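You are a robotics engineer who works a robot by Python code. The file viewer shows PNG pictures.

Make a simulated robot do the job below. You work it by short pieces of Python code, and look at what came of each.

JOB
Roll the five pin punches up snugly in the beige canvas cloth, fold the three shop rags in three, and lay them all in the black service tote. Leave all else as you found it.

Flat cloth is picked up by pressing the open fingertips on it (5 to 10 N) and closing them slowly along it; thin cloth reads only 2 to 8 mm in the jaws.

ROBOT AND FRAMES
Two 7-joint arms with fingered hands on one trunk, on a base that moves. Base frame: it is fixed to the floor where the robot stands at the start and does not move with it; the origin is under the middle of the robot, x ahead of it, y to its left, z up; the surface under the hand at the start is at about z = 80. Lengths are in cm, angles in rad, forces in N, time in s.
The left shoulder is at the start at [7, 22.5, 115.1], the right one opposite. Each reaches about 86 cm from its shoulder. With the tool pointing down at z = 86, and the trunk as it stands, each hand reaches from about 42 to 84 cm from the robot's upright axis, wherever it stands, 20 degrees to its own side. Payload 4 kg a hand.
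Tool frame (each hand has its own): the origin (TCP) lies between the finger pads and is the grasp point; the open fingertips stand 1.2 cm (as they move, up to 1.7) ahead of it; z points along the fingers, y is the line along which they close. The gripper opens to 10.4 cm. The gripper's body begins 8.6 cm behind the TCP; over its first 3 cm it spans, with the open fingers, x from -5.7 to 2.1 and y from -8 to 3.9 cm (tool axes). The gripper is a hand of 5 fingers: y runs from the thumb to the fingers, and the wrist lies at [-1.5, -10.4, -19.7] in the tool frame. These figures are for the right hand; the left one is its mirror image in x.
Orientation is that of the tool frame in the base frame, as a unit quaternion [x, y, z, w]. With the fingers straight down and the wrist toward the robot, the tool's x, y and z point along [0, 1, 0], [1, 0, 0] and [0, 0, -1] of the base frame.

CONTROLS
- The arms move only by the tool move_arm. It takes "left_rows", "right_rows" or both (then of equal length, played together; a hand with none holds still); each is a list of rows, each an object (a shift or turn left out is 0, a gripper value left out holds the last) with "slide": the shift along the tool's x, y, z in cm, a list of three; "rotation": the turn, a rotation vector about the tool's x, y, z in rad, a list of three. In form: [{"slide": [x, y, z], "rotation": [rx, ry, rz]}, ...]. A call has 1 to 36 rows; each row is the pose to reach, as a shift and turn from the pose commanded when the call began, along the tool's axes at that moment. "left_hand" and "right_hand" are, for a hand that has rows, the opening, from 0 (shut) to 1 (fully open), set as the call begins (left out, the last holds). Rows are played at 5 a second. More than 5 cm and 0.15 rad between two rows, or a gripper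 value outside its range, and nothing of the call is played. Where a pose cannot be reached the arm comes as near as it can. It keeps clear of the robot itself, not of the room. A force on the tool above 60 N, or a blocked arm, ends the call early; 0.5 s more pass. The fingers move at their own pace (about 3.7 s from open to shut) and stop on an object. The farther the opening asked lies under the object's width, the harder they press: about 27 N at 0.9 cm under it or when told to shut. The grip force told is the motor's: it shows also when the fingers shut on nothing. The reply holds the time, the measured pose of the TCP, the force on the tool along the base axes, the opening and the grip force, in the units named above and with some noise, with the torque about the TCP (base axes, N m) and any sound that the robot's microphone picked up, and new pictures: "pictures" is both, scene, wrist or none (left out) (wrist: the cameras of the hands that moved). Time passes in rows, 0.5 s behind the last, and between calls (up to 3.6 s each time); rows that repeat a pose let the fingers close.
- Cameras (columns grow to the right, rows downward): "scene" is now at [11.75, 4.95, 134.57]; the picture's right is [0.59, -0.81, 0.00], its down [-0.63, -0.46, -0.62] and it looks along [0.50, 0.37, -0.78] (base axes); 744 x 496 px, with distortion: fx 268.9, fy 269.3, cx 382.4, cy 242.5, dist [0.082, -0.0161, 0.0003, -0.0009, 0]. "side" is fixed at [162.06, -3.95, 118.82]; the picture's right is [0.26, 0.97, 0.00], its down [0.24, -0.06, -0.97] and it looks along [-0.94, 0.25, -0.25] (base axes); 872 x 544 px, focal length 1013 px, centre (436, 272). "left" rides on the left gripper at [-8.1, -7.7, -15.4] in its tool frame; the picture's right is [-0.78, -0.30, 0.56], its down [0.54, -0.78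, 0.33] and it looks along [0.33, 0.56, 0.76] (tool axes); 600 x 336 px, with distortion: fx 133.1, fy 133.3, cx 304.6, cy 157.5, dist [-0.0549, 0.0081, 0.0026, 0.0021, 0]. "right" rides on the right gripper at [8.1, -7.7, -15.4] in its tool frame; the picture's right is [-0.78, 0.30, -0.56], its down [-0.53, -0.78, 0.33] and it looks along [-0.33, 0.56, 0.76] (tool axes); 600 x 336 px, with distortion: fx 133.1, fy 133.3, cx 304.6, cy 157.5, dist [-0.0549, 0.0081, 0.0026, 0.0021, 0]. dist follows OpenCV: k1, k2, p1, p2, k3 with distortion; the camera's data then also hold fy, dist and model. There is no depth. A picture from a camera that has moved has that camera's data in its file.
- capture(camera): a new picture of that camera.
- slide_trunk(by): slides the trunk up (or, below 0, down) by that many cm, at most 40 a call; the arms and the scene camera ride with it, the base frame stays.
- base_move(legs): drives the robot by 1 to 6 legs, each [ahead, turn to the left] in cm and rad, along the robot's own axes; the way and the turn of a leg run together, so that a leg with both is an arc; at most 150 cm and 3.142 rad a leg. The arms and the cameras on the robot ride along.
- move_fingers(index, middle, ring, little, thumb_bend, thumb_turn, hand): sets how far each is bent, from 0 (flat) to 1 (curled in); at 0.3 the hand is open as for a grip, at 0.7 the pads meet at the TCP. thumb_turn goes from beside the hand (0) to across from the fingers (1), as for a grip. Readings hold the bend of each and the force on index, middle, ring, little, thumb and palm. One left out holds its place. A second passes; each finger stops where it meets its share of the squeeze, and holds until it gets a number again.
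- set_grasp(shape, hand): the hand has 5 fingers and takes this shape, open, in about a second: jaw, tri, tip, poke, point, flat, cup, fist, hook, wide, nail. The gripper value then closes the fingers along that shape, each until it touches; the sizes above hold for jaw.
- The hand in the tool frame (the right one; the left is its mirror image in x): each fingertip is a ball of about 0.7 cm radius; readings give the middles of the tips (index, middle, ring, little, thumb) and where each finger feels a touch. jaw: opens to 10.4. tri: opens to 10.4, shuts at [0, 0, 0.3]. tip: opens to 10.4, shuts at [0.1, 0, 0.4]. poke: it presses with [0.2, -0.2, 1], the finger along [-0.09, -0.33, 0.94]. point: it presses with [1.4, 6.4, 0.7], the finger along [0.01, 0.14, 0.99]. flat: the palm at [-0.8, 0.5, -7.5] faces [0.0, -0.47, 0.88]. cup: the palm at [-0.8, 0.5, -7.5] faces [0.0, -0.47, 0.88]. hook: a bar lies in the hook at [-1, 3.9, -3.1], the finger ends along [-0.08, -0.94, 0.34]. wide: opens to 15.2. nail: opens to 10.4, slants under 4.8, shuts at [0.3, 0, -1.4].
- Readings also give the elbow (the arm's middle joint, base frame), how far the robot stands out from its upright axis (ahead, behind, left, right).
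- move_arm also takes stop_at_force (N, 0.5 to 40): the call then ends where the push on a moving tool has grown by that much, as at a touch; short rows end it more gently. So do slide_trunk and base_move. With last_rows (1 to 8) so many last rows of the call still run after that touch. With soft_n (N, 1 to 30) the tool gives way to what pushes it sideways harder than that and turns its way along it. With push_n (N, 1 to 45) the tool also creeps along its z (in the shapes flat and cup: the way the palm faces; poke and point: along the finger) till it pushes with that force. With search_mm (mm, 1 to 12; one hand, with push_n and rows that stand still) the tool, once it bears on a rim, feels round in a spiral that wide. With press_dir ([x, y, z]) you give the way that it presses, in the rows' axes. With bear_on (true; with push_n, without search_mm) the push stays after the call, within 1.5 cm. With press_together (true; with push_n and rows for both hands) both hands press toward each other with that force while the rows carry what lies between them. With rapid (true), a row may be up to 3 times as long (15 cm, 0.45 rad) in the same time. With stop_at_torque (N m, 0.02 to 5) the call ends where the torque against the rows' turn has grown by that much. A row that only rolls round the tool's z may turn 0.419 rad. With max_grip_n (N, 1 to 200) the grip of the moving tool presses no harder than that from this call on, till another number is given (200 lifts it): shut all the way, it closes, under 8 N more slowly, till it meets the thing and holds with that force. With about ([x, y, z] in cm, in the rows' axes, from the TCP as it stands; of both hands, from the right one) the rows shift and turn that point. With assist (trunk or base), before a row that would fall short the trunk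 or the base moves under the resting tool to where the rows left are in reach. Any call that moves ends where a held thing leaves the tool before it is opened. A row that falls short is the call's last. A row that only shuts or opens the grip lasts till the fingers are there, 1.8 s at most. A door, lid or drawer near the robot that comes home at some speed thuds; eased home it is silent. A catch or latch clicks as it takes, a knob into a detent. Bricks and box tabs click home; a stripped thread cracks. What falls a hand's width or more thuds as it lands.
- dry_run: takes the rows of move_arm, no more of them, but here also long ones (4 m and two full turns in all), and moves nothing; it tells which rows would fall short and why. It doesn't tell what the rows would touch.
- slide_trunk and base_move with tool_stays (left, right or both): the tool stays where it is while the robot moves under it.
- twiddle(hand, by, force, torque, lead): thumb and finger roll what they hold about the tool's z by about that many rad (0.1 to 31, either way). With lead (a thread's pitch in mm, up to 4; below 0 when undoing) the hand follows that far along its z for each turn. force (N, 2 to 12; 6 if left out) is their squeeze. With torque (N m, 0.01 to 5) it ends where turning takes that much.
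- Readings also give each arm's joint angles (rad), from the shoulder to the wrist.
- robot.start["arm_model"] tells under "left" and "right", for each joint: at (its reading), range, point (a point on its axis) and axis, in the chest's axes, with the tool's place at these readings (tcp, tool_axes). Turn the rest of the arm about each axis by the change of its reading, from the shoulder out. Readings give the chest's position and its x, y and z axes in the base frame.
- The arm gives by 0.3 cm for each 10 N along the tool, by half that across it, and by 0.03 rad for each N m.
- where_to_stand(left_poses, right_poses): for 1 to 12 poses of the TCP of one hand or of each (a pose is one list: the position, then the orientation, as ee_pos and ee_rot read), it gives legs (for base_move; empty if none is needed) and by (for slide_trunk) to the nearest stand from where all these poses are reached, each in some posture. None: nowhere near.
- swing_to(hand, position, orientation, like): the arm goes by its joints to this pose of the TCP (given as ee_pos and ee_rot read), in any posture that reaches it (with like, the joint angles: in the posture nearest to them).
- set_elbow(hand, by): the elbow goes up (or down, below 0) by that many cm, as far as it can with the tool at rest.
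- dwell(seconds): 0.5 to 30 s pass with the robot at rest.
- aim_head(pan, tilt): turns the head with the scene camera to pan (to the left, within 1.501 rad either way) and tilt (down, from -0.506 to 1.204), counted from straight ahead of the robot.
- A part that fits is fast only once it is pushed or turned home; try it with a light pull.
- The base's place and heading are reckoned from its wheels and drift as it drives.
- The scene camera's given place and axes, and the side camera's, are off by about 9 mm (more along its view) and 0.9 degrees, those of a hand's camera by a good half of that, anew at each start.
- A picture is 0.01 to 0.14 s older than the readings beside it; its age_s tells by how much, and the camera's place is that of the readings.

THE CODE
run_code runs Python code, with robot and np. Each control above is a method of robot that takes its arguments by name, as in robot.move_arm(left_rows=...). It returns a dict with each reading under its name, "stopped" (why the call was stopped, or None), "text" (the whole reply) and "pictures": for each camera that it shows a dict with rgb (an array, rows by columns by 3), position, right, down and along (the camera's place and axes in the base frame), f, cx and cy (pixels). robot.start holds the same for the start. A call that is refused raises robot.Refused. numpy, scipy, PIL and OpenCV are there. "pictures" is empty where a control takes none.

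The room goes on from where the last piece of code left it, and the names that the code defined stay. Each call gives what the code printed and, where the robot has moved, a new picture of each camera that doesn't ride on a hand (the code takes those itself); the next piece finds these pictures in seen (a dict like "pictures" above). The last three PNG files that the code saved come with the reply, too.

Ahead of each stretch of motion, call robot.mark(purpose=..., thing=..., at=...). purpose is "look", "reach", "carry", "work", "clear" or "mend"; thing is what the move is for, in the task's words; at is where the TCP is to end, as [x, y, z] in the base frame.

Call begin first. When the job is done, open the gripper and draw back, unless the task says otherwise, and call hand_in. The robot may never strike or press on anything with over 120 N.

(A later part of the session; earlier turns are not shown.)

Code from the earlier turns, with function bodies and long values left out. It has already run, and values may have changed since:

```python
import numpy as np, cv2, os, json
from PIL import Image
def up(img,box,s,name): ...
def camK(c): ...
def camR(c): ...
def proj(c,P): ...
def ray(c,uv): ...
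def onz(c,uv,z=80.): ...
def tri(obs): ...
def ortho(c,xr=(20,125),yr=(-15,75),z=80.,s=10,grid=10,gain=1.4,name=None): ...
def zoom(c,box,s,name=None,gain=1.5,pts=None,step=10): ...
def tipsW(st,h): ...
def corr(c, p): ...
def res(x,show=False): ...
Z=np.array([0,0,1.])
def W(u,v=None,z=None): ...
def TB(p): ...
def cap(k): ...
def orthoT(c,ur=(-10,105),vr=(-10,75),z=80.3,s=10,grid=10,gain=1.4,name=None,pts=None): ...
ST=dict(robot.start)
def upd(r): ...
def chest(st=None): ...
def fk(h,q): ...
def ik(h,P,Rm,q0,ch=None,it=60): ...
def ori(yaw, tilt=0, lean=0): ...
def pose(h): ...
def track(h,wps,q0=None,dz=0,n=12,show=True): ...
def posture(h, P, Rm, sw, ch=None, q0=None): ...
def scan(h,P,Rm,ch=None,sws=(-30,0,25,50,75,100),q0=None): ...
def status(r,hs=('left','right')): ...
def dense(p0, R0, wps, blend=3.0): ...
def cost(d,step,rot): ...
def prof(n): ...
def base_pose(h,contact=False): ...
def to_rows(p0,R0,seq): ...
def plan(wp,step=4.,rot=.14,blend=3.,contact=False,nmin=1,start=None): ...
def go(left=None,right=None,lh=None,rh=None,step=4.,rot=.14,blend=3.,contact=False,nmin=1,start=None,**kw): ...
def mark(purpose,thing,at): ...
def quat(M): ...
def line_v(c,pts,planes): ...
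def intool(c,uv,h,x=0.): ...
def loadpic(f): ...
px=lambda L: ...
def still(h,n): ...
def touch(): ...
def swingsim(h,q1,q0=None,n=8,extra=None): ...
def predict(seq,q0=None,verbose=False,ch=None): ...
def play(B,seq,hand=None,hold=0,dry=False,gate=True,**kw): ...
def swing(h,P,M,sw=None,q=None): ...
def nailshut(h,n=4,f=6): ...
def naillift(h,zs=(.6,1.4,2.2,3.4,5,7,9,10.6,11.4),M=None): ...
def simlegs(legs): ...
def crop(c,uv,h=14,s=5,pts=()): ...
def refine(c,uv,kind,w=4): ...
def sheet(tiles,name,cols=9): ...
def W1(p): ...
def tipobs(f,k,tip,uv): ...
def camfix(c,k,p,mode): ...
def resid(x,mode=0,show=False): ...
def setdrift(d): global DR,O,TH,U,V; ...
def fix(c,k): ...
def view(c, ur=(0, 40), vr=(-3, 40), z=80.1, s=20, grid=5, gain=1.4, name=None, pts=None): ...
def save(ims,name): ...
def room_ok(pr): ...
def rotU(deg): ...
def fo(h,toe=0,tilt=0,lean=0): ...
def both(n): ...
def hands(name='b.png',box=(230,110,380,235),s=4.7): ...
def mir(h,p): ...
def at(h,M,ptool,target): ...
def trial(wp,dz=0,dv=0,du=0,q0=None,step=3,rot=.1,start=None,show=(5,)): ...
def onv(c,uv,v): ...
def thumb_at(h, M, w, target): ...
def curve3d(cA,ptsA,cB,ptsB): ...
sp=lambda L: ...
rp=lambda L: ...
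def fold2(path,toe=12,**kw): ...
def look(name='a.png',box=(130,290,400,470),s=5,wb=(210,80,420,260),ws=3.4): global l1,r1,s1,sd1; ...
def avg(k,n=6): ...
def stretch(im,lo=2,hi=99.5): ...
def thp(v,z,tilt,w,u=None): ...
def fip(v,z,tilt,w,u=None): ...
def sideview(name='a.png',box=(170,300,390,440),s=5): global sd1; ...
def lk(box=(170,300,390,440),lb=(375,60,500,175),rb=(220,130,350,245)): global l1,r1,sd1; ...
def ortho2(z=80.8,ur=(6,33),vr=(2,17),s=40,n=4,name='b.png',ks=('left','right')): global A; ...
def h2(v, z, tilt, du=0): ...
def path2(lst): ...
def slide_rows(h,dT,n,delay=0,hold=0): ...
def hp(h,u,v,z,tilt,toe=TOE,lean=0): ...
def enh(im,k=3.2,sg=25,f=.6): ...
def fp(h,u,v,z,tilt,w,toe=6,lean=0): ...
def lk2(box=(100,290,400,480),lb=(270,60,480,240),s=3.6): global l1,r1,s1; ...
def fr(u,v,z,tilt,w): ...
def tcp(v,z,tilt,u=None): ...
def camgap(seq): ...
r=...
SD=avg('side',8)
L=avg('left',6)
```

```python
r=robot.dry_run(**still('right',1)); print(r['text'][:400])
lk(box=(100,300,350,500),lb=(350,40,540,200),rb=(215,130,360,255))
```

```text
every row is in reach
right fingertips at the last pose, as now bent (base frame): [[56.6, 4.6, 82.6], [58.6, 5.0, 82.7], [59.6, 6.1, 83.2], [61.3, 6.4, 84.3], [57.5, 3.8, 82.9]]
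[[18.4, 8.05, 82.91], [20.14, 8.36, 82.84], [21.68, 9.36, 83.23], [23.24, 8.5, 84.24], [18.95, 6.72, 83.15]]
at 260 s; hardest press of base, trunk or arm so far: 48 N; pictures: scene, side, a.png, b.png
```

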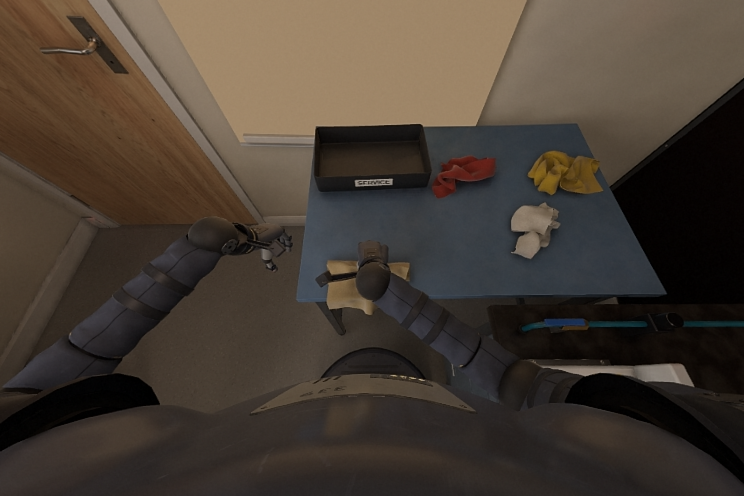

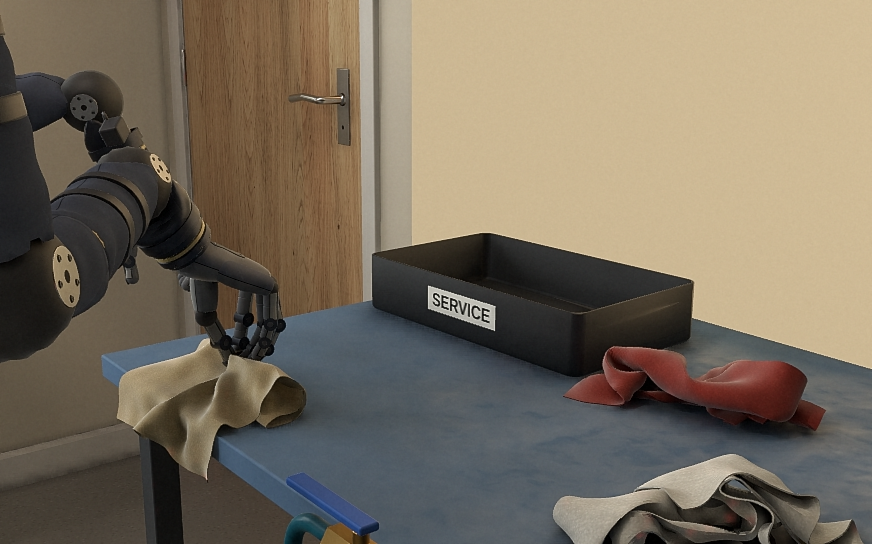

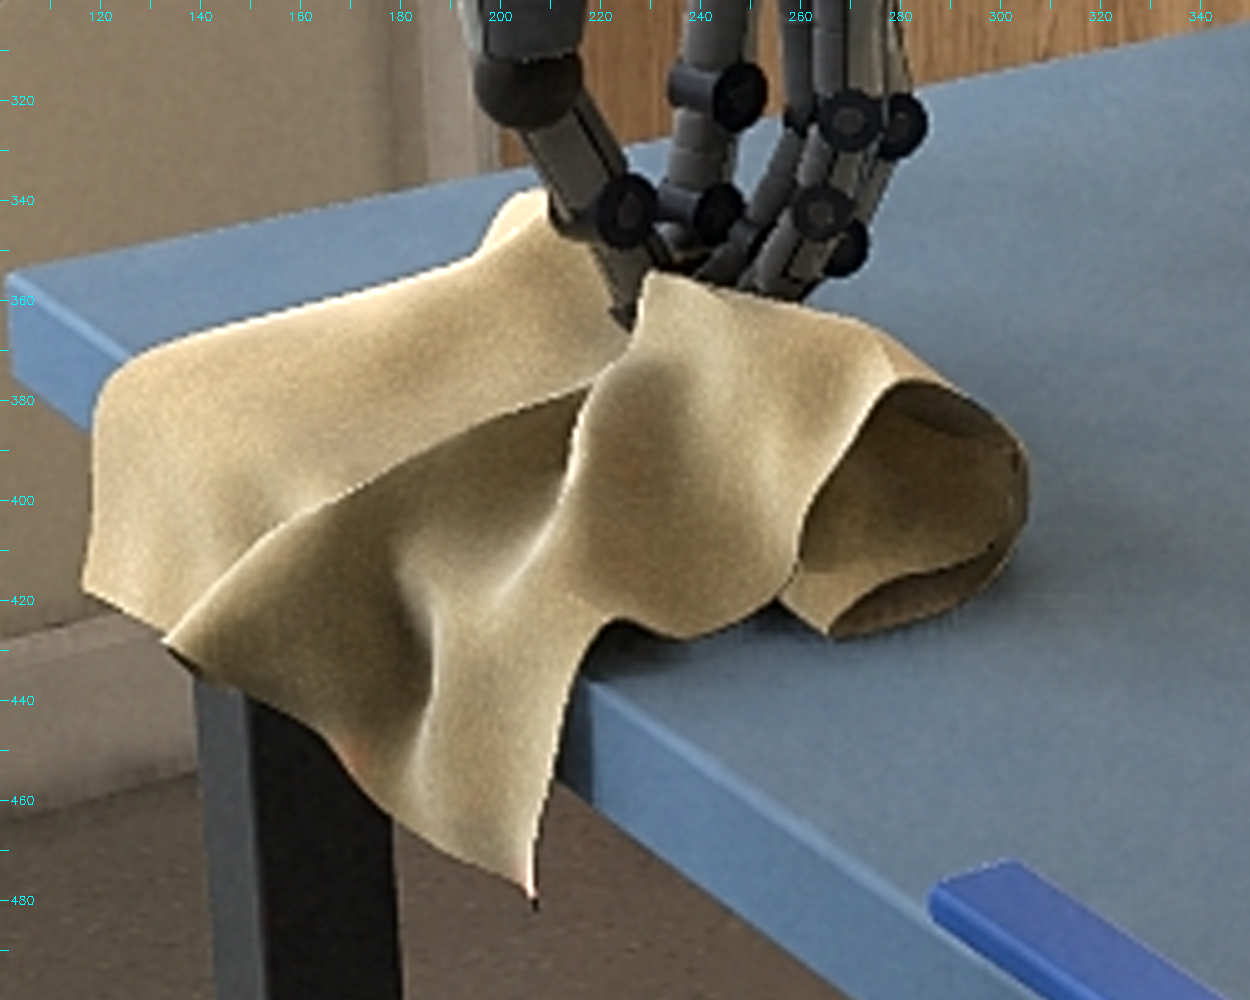

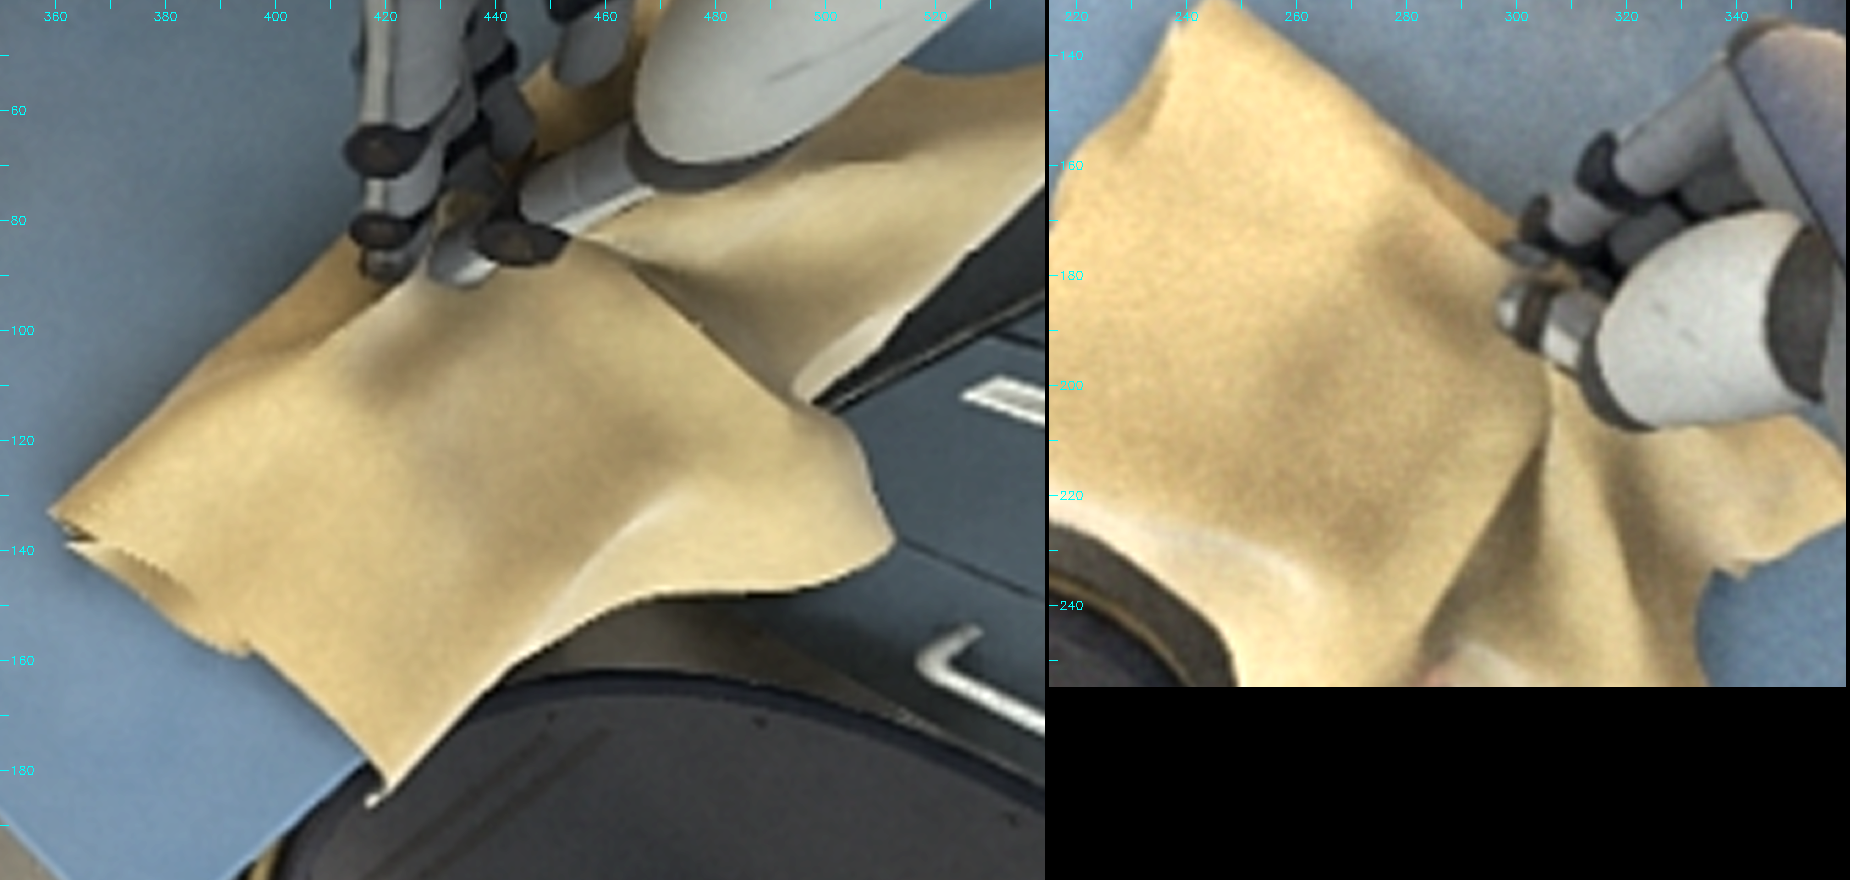

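```python
mark('mend','canvas roll: draw the outer layer snug again',fr(19.5,-1.5,81.2,0,3)[0])
go(right=[tcp(5.2,83.6,-3)],step=.8)
go(right=[fr(19.2,7.0,83.9,-3,3)+(.3,),fr(19.6,4.6,83.3,0,3)+(1,),fr(20,2.6,81.6,2,3)+(1,),fr(20,0.2,81.2,2,3)+(.6,),fr(20,-2.2,80.6,2,3)],rh=.29,step=1.0)
lk(box=(100,300,350,500),lb=(350,40,540,200),rb=(200,70,360,230))
```

```text
right T [18.98  5.25 83.6 ] w 0.0 gf 24.7 F [-2.4, 1.1, 2.1] ff [0.1, 0.1, 0.1, 0.0, 0.0, 0.0] el [ 46. -24. 101.] q [ 0.06  0.17 -0.98  1.78 -0.43 -1.27  0.99]
  | right joints allow a turn about the tool's z of: [0.698, -4.538] / hardest press of base, trunk or arm so far: 48 N / stops so far: 1
right T [19.98 -4.45 81.07] w 2.87 gf 0.0 F [-1.9, -1.7, 1.4] ff [0.0, 0.0, 0.1, 0.0, 0.0, 0.0] el [ 48. -30. 102.] q [-0.12  0.24 -1.05  1.88 -0.52 -1.3   1.07]
  | right joints allow a turn about the tool's z of: [0.698, -4.887] / hardest press of base, trunk or arm so far: 48 N / stops so far: 1
[[19.39, -2.31, 80.54], [20.98, -2.24, 80.56], [22.61, -2.1, 80.92], [24.19, -1.79, 82.23], [20.02, -6.75, 80.89]]
at 265 s; hardest press of base, trunk or arm so far: 48 N; pictures: scene, side, a.png, b.png
```

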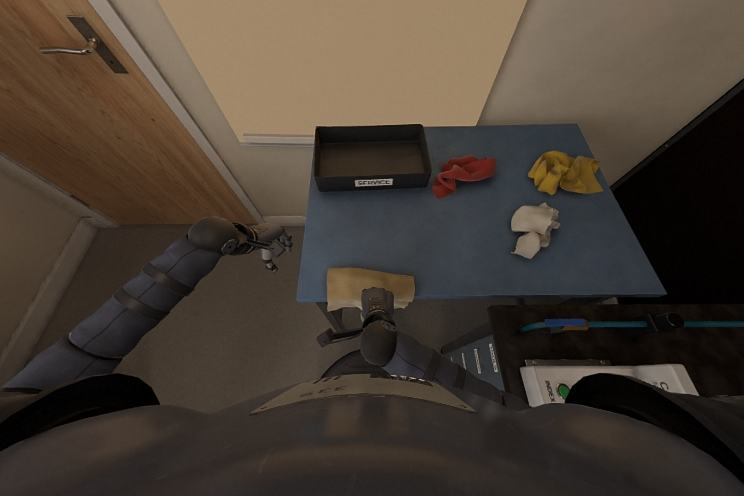

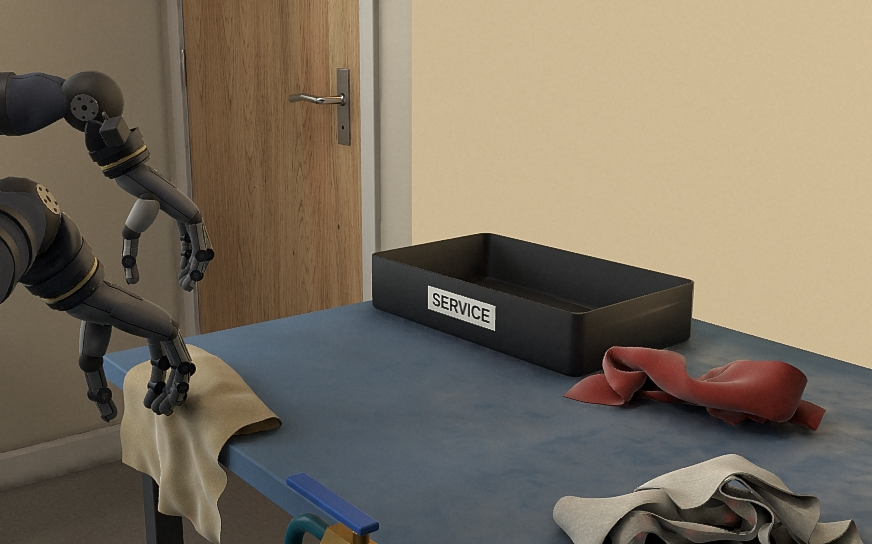

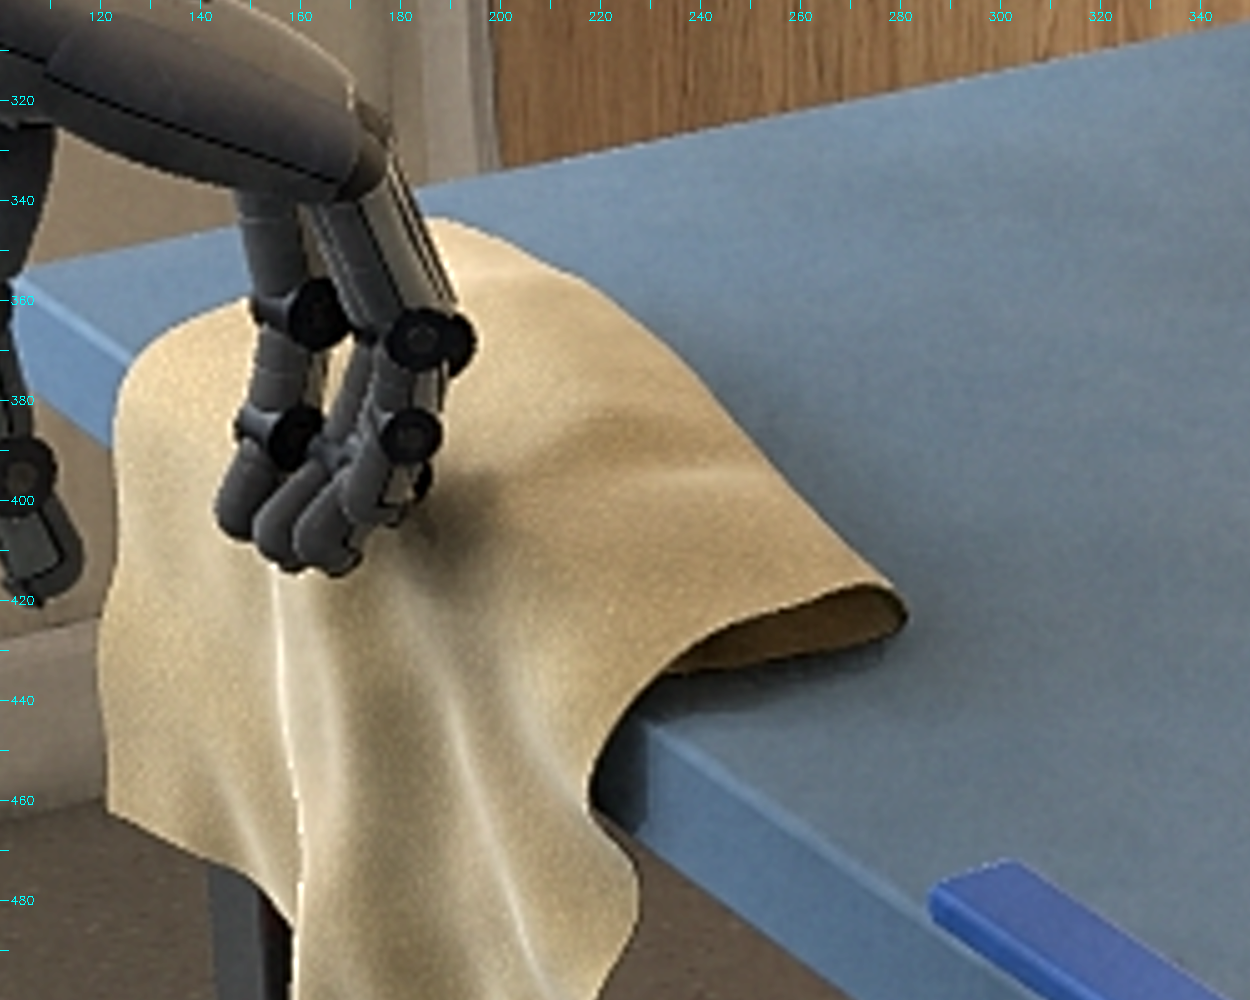

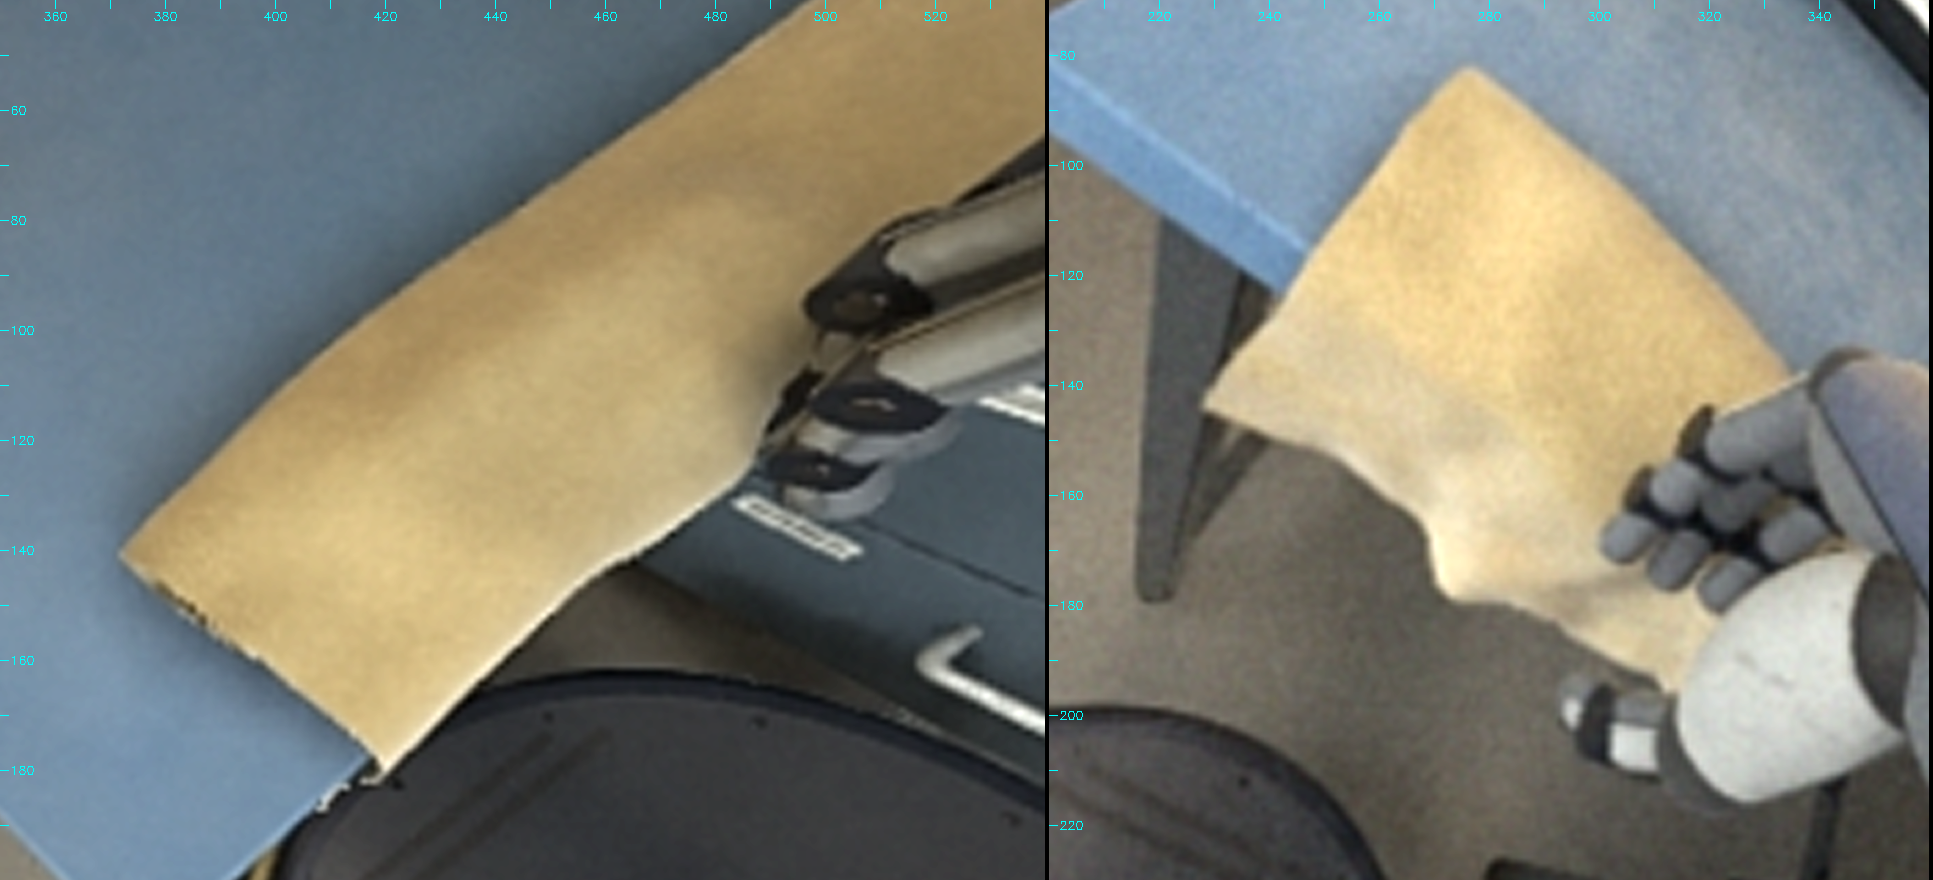

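```python
S=avg('scene',6); L=avg('left',5); Rr=avg('right',5); SD=avg('side',6)
Image.fromarray(np.vstack([enh(view(c,(5,35),(-3,11),z=81.2,s=34,grid=1,gain=1.0),k) for c,k in((S,3.6),(L,2.8),(Rr,2.6))])).save('b.png')
Image.fromarray(enh(zoom(SD,(110,335,300,544),5.5,gain=1.),2.6,f=.5,sg=50)).save('a.png')
for uv in[(281,423),(233,434),(218,544),(121,462)]:
    print(uv,[TB(onz(SD,uv,z)).round(1).tolist() for z in(80.2,81)])
```

```text
(281, 423) [[[30.8, 6.1, 80.2]], [[32.5, 5.2, 81.0]]]
(233, 434) [[[30.4, 1.2, 80.2]], [[32.1, 0.4, 81.0]]]
(218, 544) [[[48.1, -9.1, 80.2]], [[49.5, -9.8, 81.0]]]
(121, 462) [[[29.9, -9.4, 80.2]], [[31.6, -10.0, 81.0]]]
at 265 s; hardest press of base, trunk or arm so far: 48 N; pictures: b.png, a.png
```

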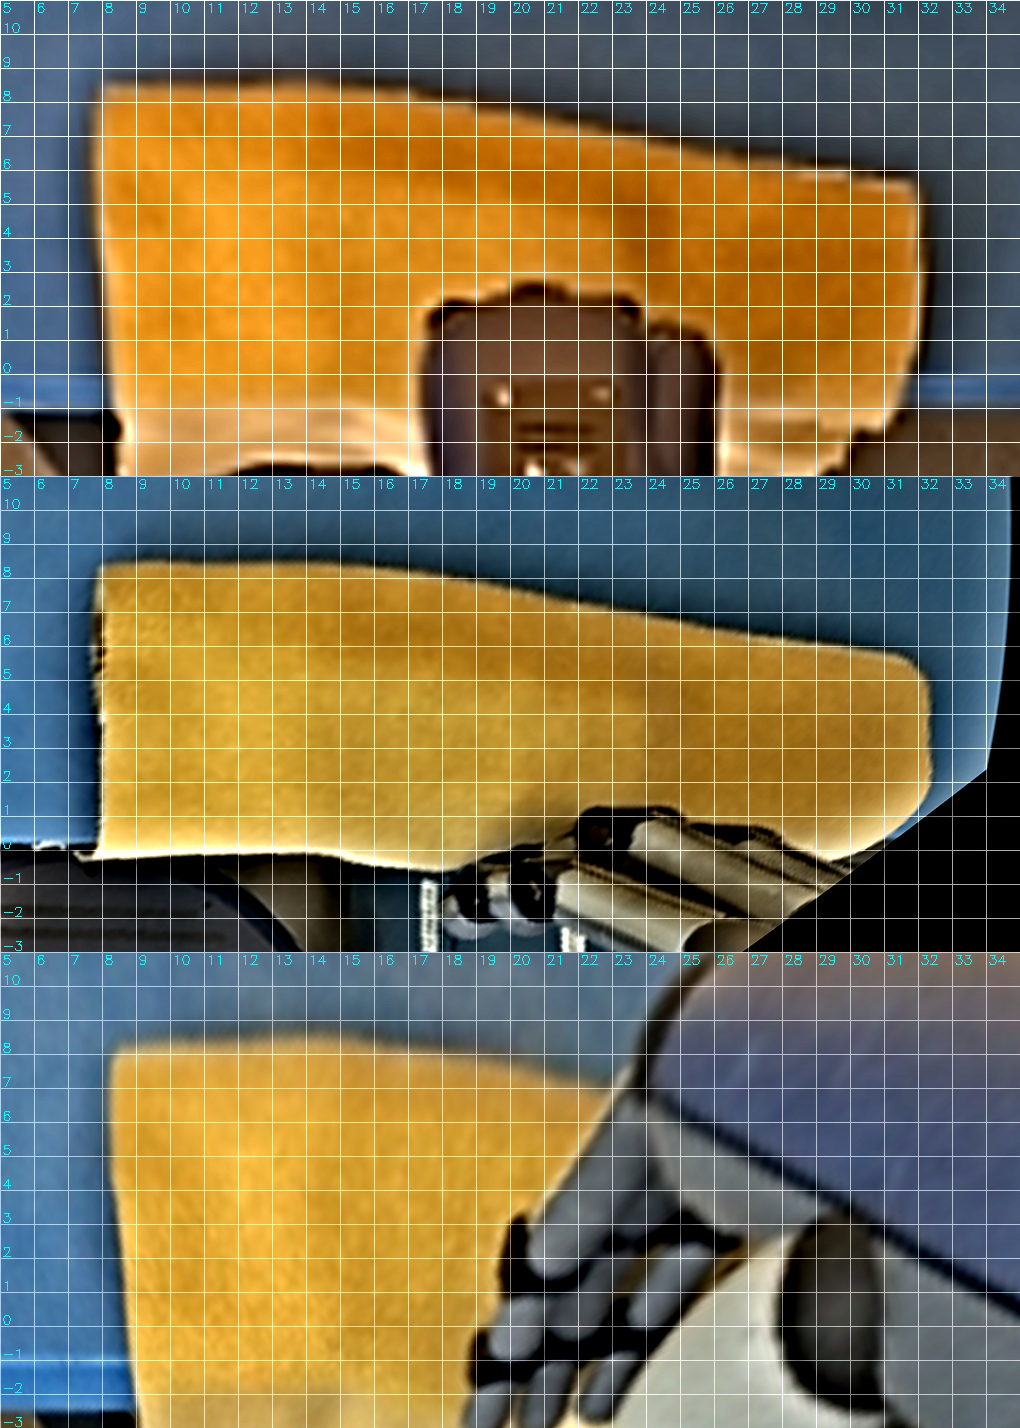

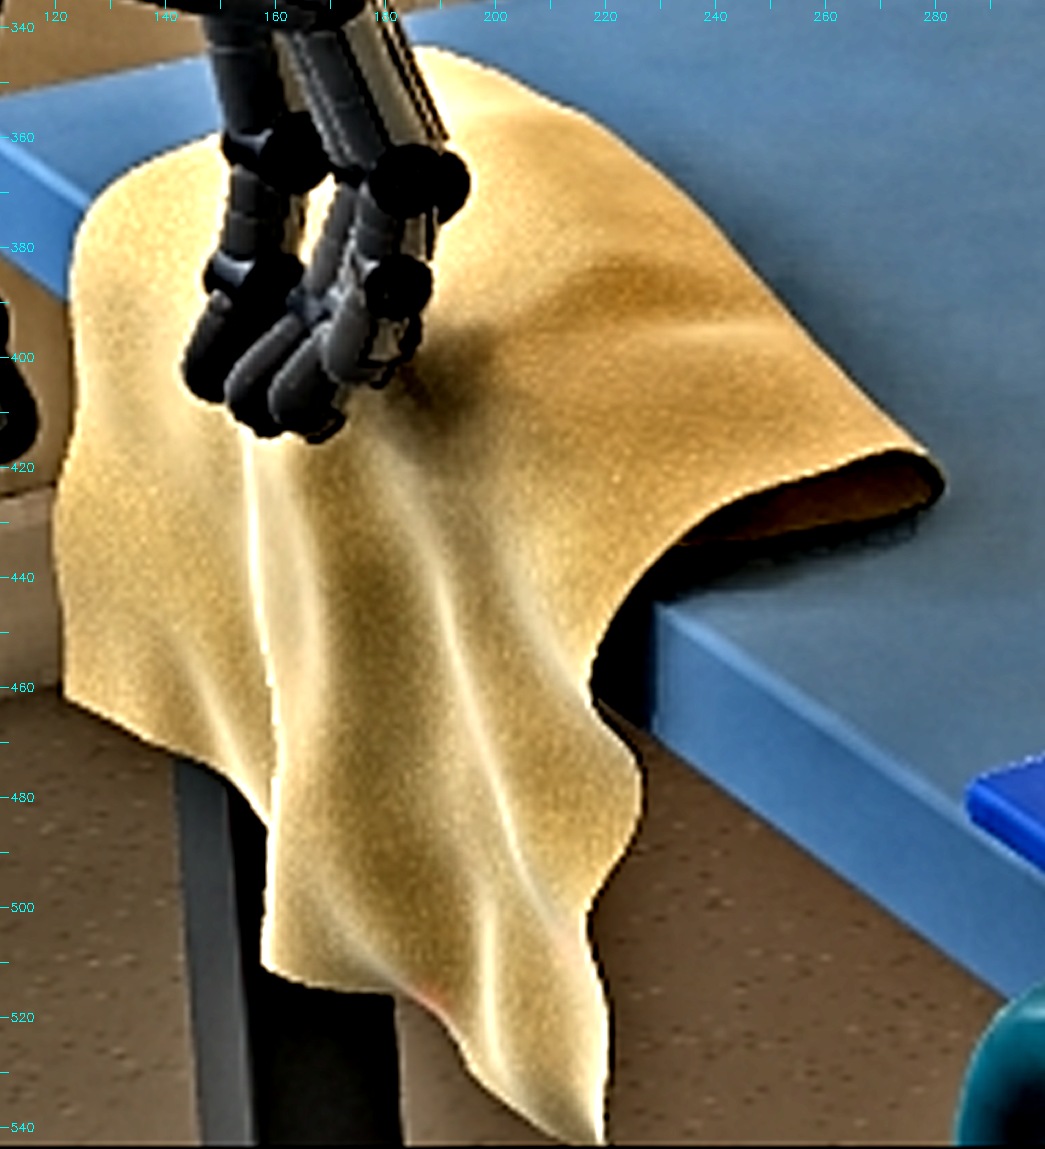

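```python
YAW=88
def th(u,v,z,tilt,w=6.): return thumb_at('right',ori(YAW,tilt),w,[u,v,z])
def down(h): return [float(x) for x in pose(h)[1].T@(-Z)]
mark('reach','canvas roll',th(21.3,1.8,82.4,-12)[0])
go(right=[(W([20,-5.4,84.8]),ori(90,-3),1.5),th(21,-.5,84.2,-12)+(1.5,),th(21.3,1.7,82.35,-12)],rh=.58,step=1.8)
print(TB(tipsW(ST,'right')).round(2).tolist())
mark('work','canvas roll: roll up the tail',th(21.3,9.5,83,12)[0])
go(right=[th(21.3,2.1,82.15,-12)+(.3,),th(21.3,6.2,83.05,0)+(1,),th(21.3,7.6,83.2,5)+(1,),th(21.3,9.3,82.95,12)],step=.55,push_n=5,press_dir=down('right'))
lk(box=(100,300,350,500),lb=(350,40,540,200),rb=(200,70,360,230))
```

```text
right T [21.48  5.31 83.29] w 6.06 gf 0.1 F [-0.1, -1.0, 2.2] ff [0.1, 0.1, 0.0, 0.0, 0.0, 0.0] el [ 48. -26. 102.] q [-0.01  0.22 -1.    1.8  -0.66 -1.19  1.17]
  | right joints allow a turn about the tool's z of: [0.698, -4.887] / hardest press of base, trunk or arm so far: 48 N / stops so far: 1
[[21.06, 9.01, 83.49], [22.7, 8.94, 83.7], [24.35, 8.82, 83.97], [25.91, 8.78, 85.28], [21.3, 1.65, 82.19]]
right T [21.29 12.84 81.66] w 5.8 gf 0.0 F [2.5, -6.8, 12.4] ff [7.7, 3.7, 0.0, 0.0, 0.1, 0.0] el [ 44. -16. 103.] q [ 0.29  0.08 -0.8   1.49 -0.06 -1.32  0.83]
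  | right joints allow a turn about the tool's z of: [0.524, -2.269] / hardest press of base, trunk or arm so far: 48 N / stops so far: 1
  off right 0.81 0.014
[[20.83, 15.9, 80.72], [22.54, 16.11, 80.72], [24.14, 16.34, 80.81], [25.74, 16.81, 82.0], [21.12, 9.05, 82.1]]
at 272 s; hardest press of base, trunk or arm so far: 48 N; pictures: scene, side, a.png, b.png
```

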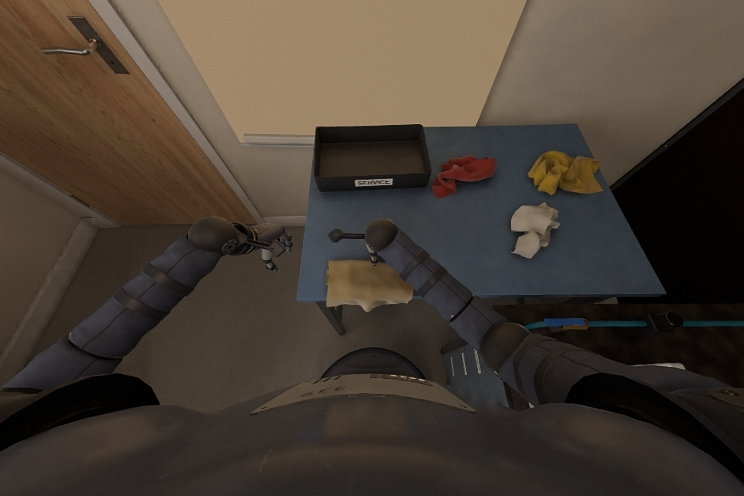

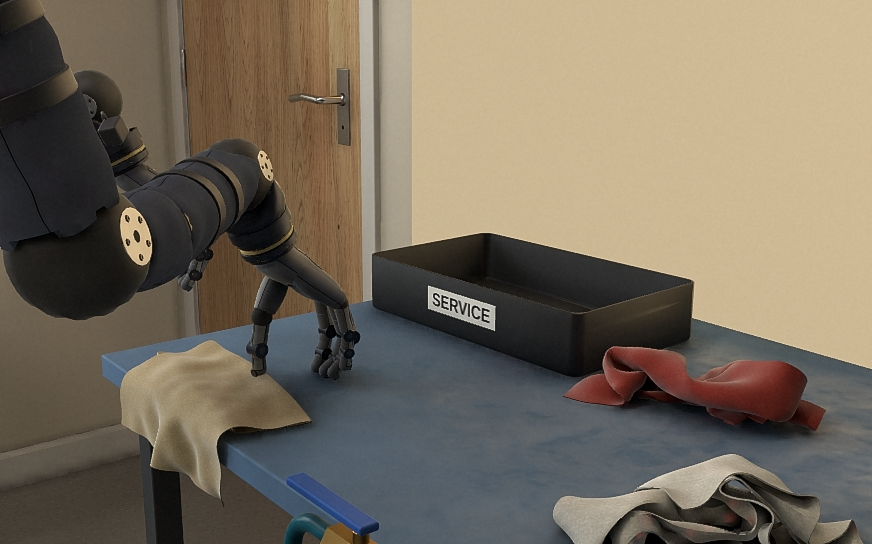

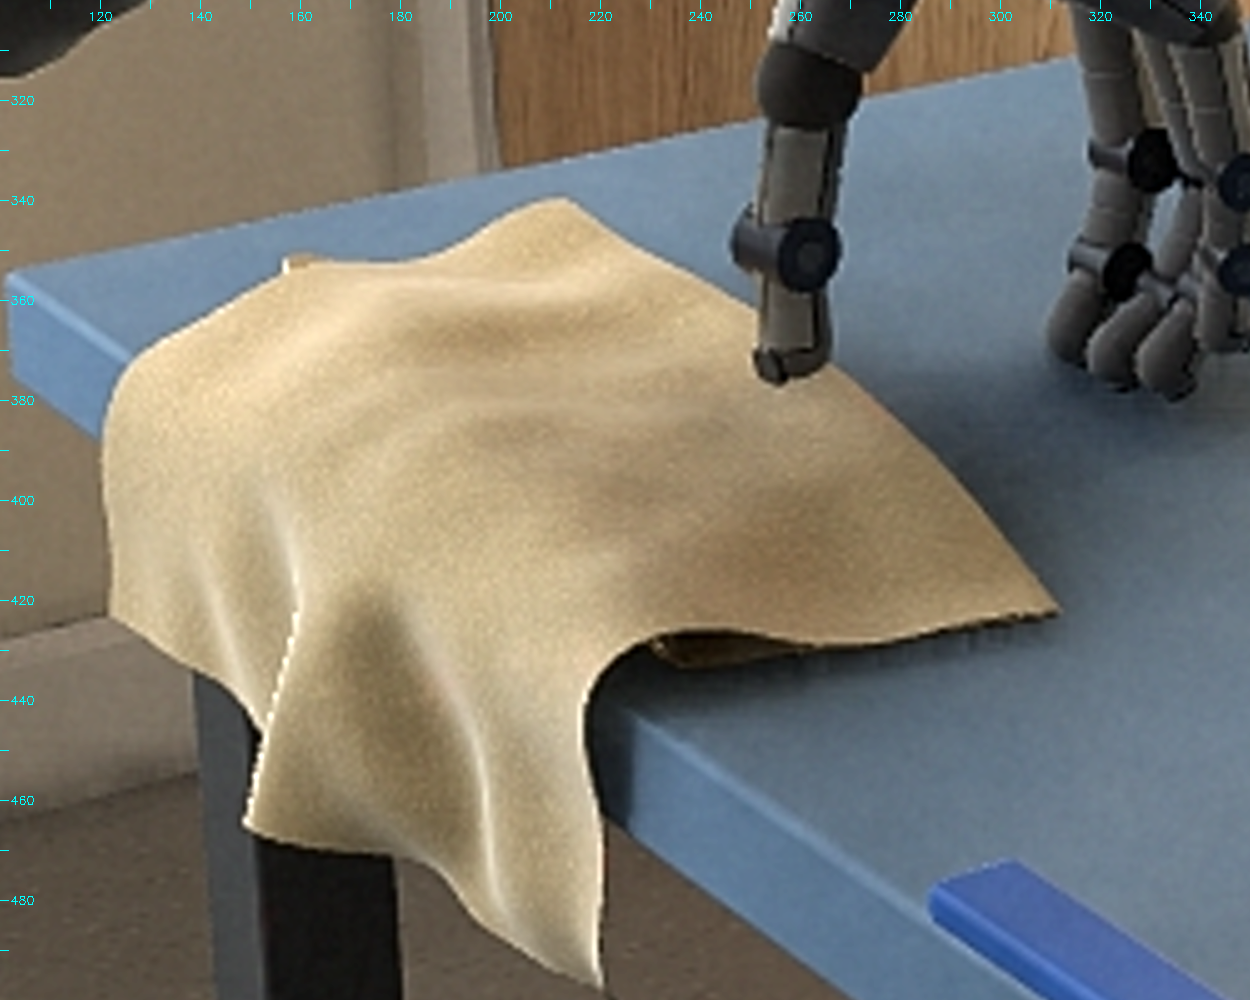

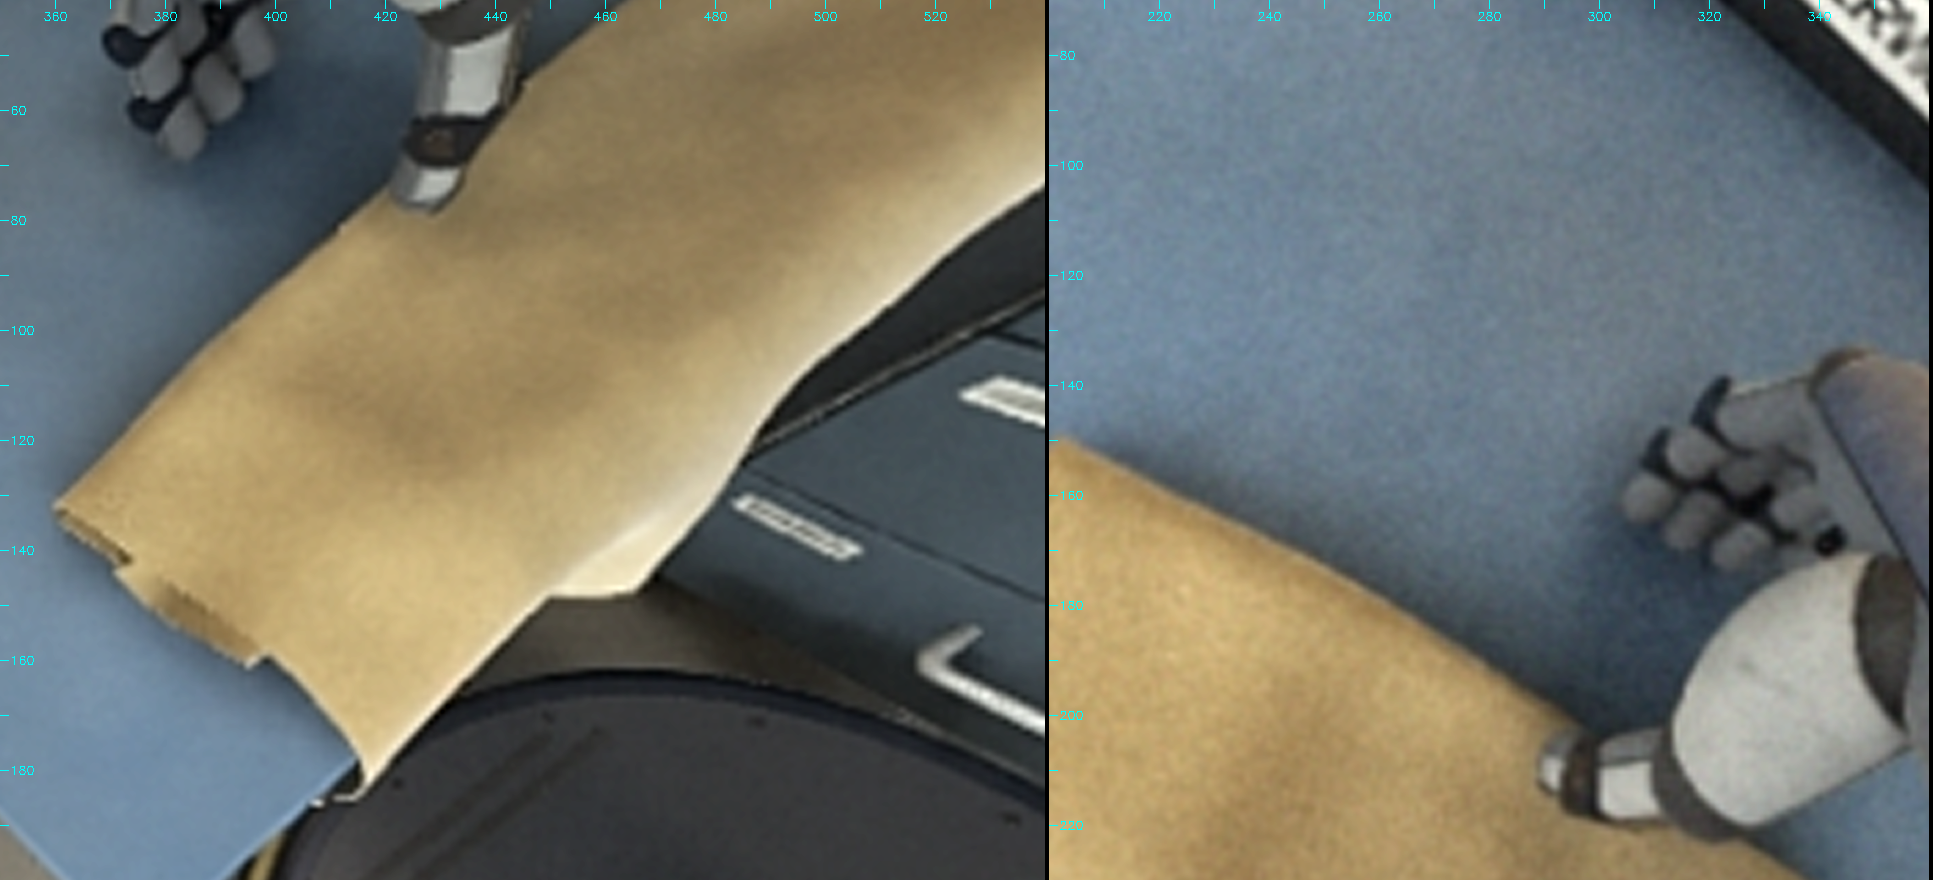

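```python
S=avg('scene',6); L=avg('left',5); Rr=avg('right',5); SD=avg('side',6)
Image.fromarray(np.vstack([enh(view(c,(5,35),(-3,13),z=81.2,s=34,grid=1,gain=1.0),k,f=.7) for c,k in((S,5),(L,3.8))])).save('b.png')
Image.fromarray(enh(zoom(SD,(140,330,320,450),6.5,gain=1.),4,f=.75,sg=70)).save('a.png')
print(ST['right_wrist_force'],ST['right_finger forces'])
```

```text
[2.5, -6.8, 12.4] [7.7, 3.7, 0.0, 0.0, 0.1, 0.0]
at 272 s; hardest press of base, trunk or arm so far: 48 N; pictures: b.png, a.png
```

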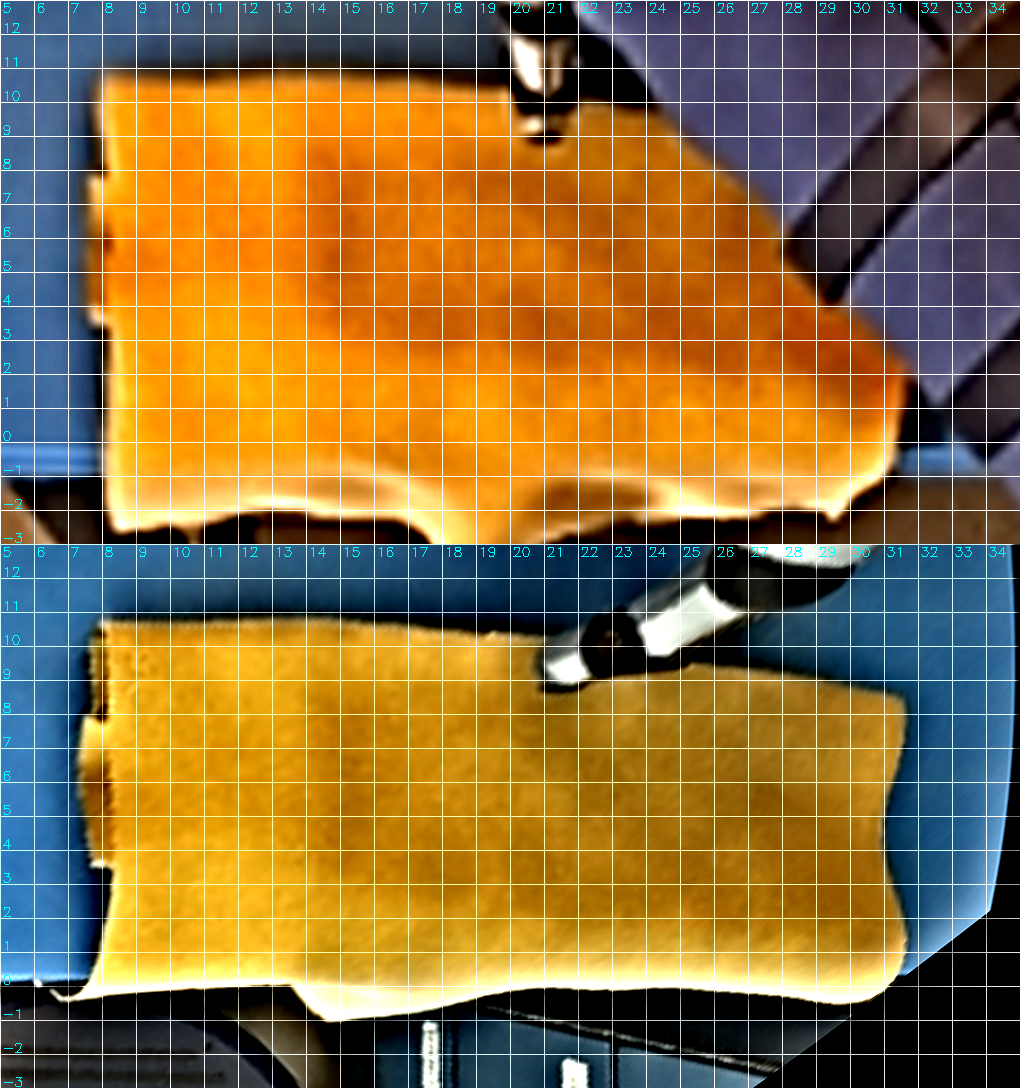

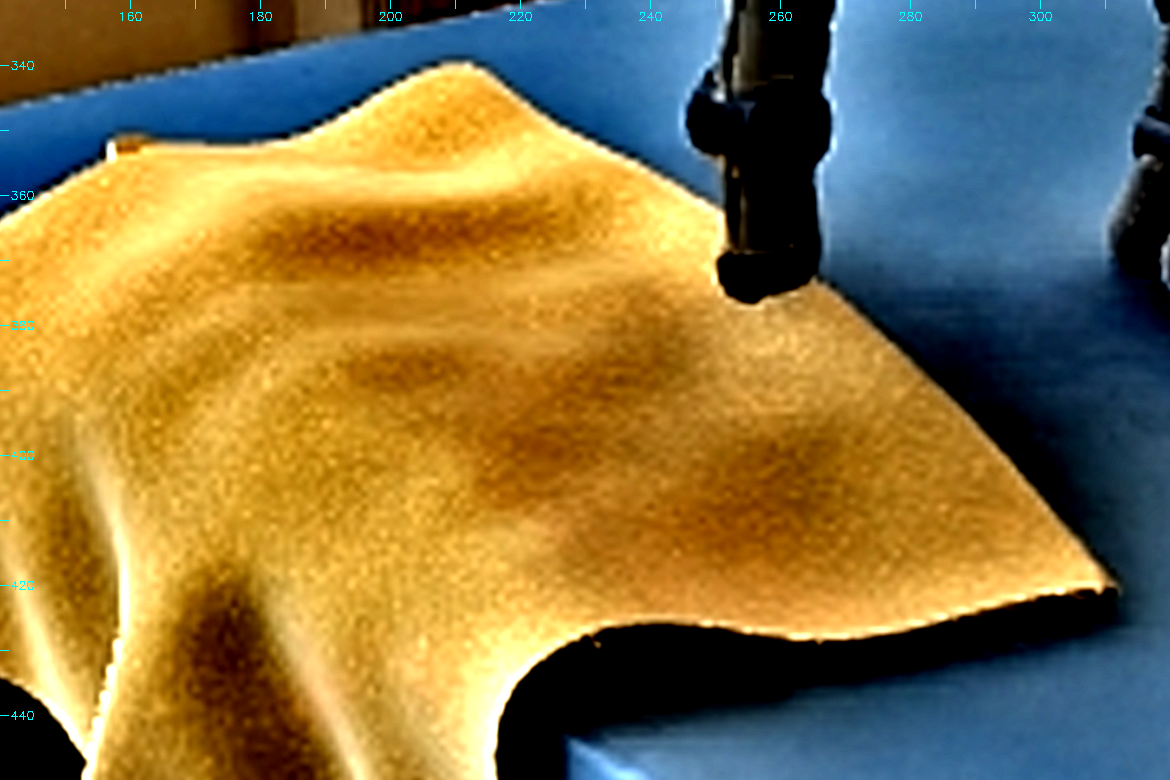

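```python
YAW=85.5; UR=18.9
mark('mend','canvas roll: gather the punches again',tcp(6.1,81.1,-.5)[0])
go(right=[tcp(12,84.3,8,u=20.8)+(1.5,),tcp(6.3,84,0)+(1.5,),tcp(6.15,81.35,-.5)],rh=.86,step=1.7,contact=True)
r=robot.move_arm(**still('right',5),push_n=11); status(r,('right',))
print(TB(tipsW(ST,'right')).round(2).tolist())
sideview(box=(120,300,350,460)); l1=cap('left'); Image.fromarray(enh(view(l1,(5,35),(-3,14),z=80.7,s=34,grid=1,gain=1.0),3.2)).save('b.png')
```

```text
right T [18.99  5.99 81.24] w 9.31 gf 0.1 F [-0.3, -1.9, 3.0] ff [0.1, 0.1, 0.0, 0.0, 0.0, 0.0] el [ 45. -23. 101.] q [ 0.09  0.11 -0.96  1.67 -0.43 -1.3   1.08]
  | right joints allow a turn about the tool's z of: [0.524, -4.363] / hardest press of base, trunk or arm so far: 48 N / stops so far: 1
right T [18.97  6.02 81.02] w 8.82 gf 0.0 F [0.3, -1.2, 9.7] ff [0.0, 4.1, 0.0, 0.0, 0.1, 0.0] el [ 45. -23. 101.] q [ 0.08  0.11 -0.96  1.66 -0.44 -1.29  1.09]
  | right joints allow a turn about the tool's z of: [0.524, -4.363] / hardest press of base, trunk or arm so far: 48 N / stops so far: 1
[[18.81, 11.23, 80.68], [20.55, 11.08, 80.62], [22.08, 11.01, 80.97], [23.52, 10.71, 82.62], [18.65, 0.7, 80.76]]
at 276 s; hardest press of base, trunk or arm so far: 48 N; pictures: scene, side, a.png, b.png
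```

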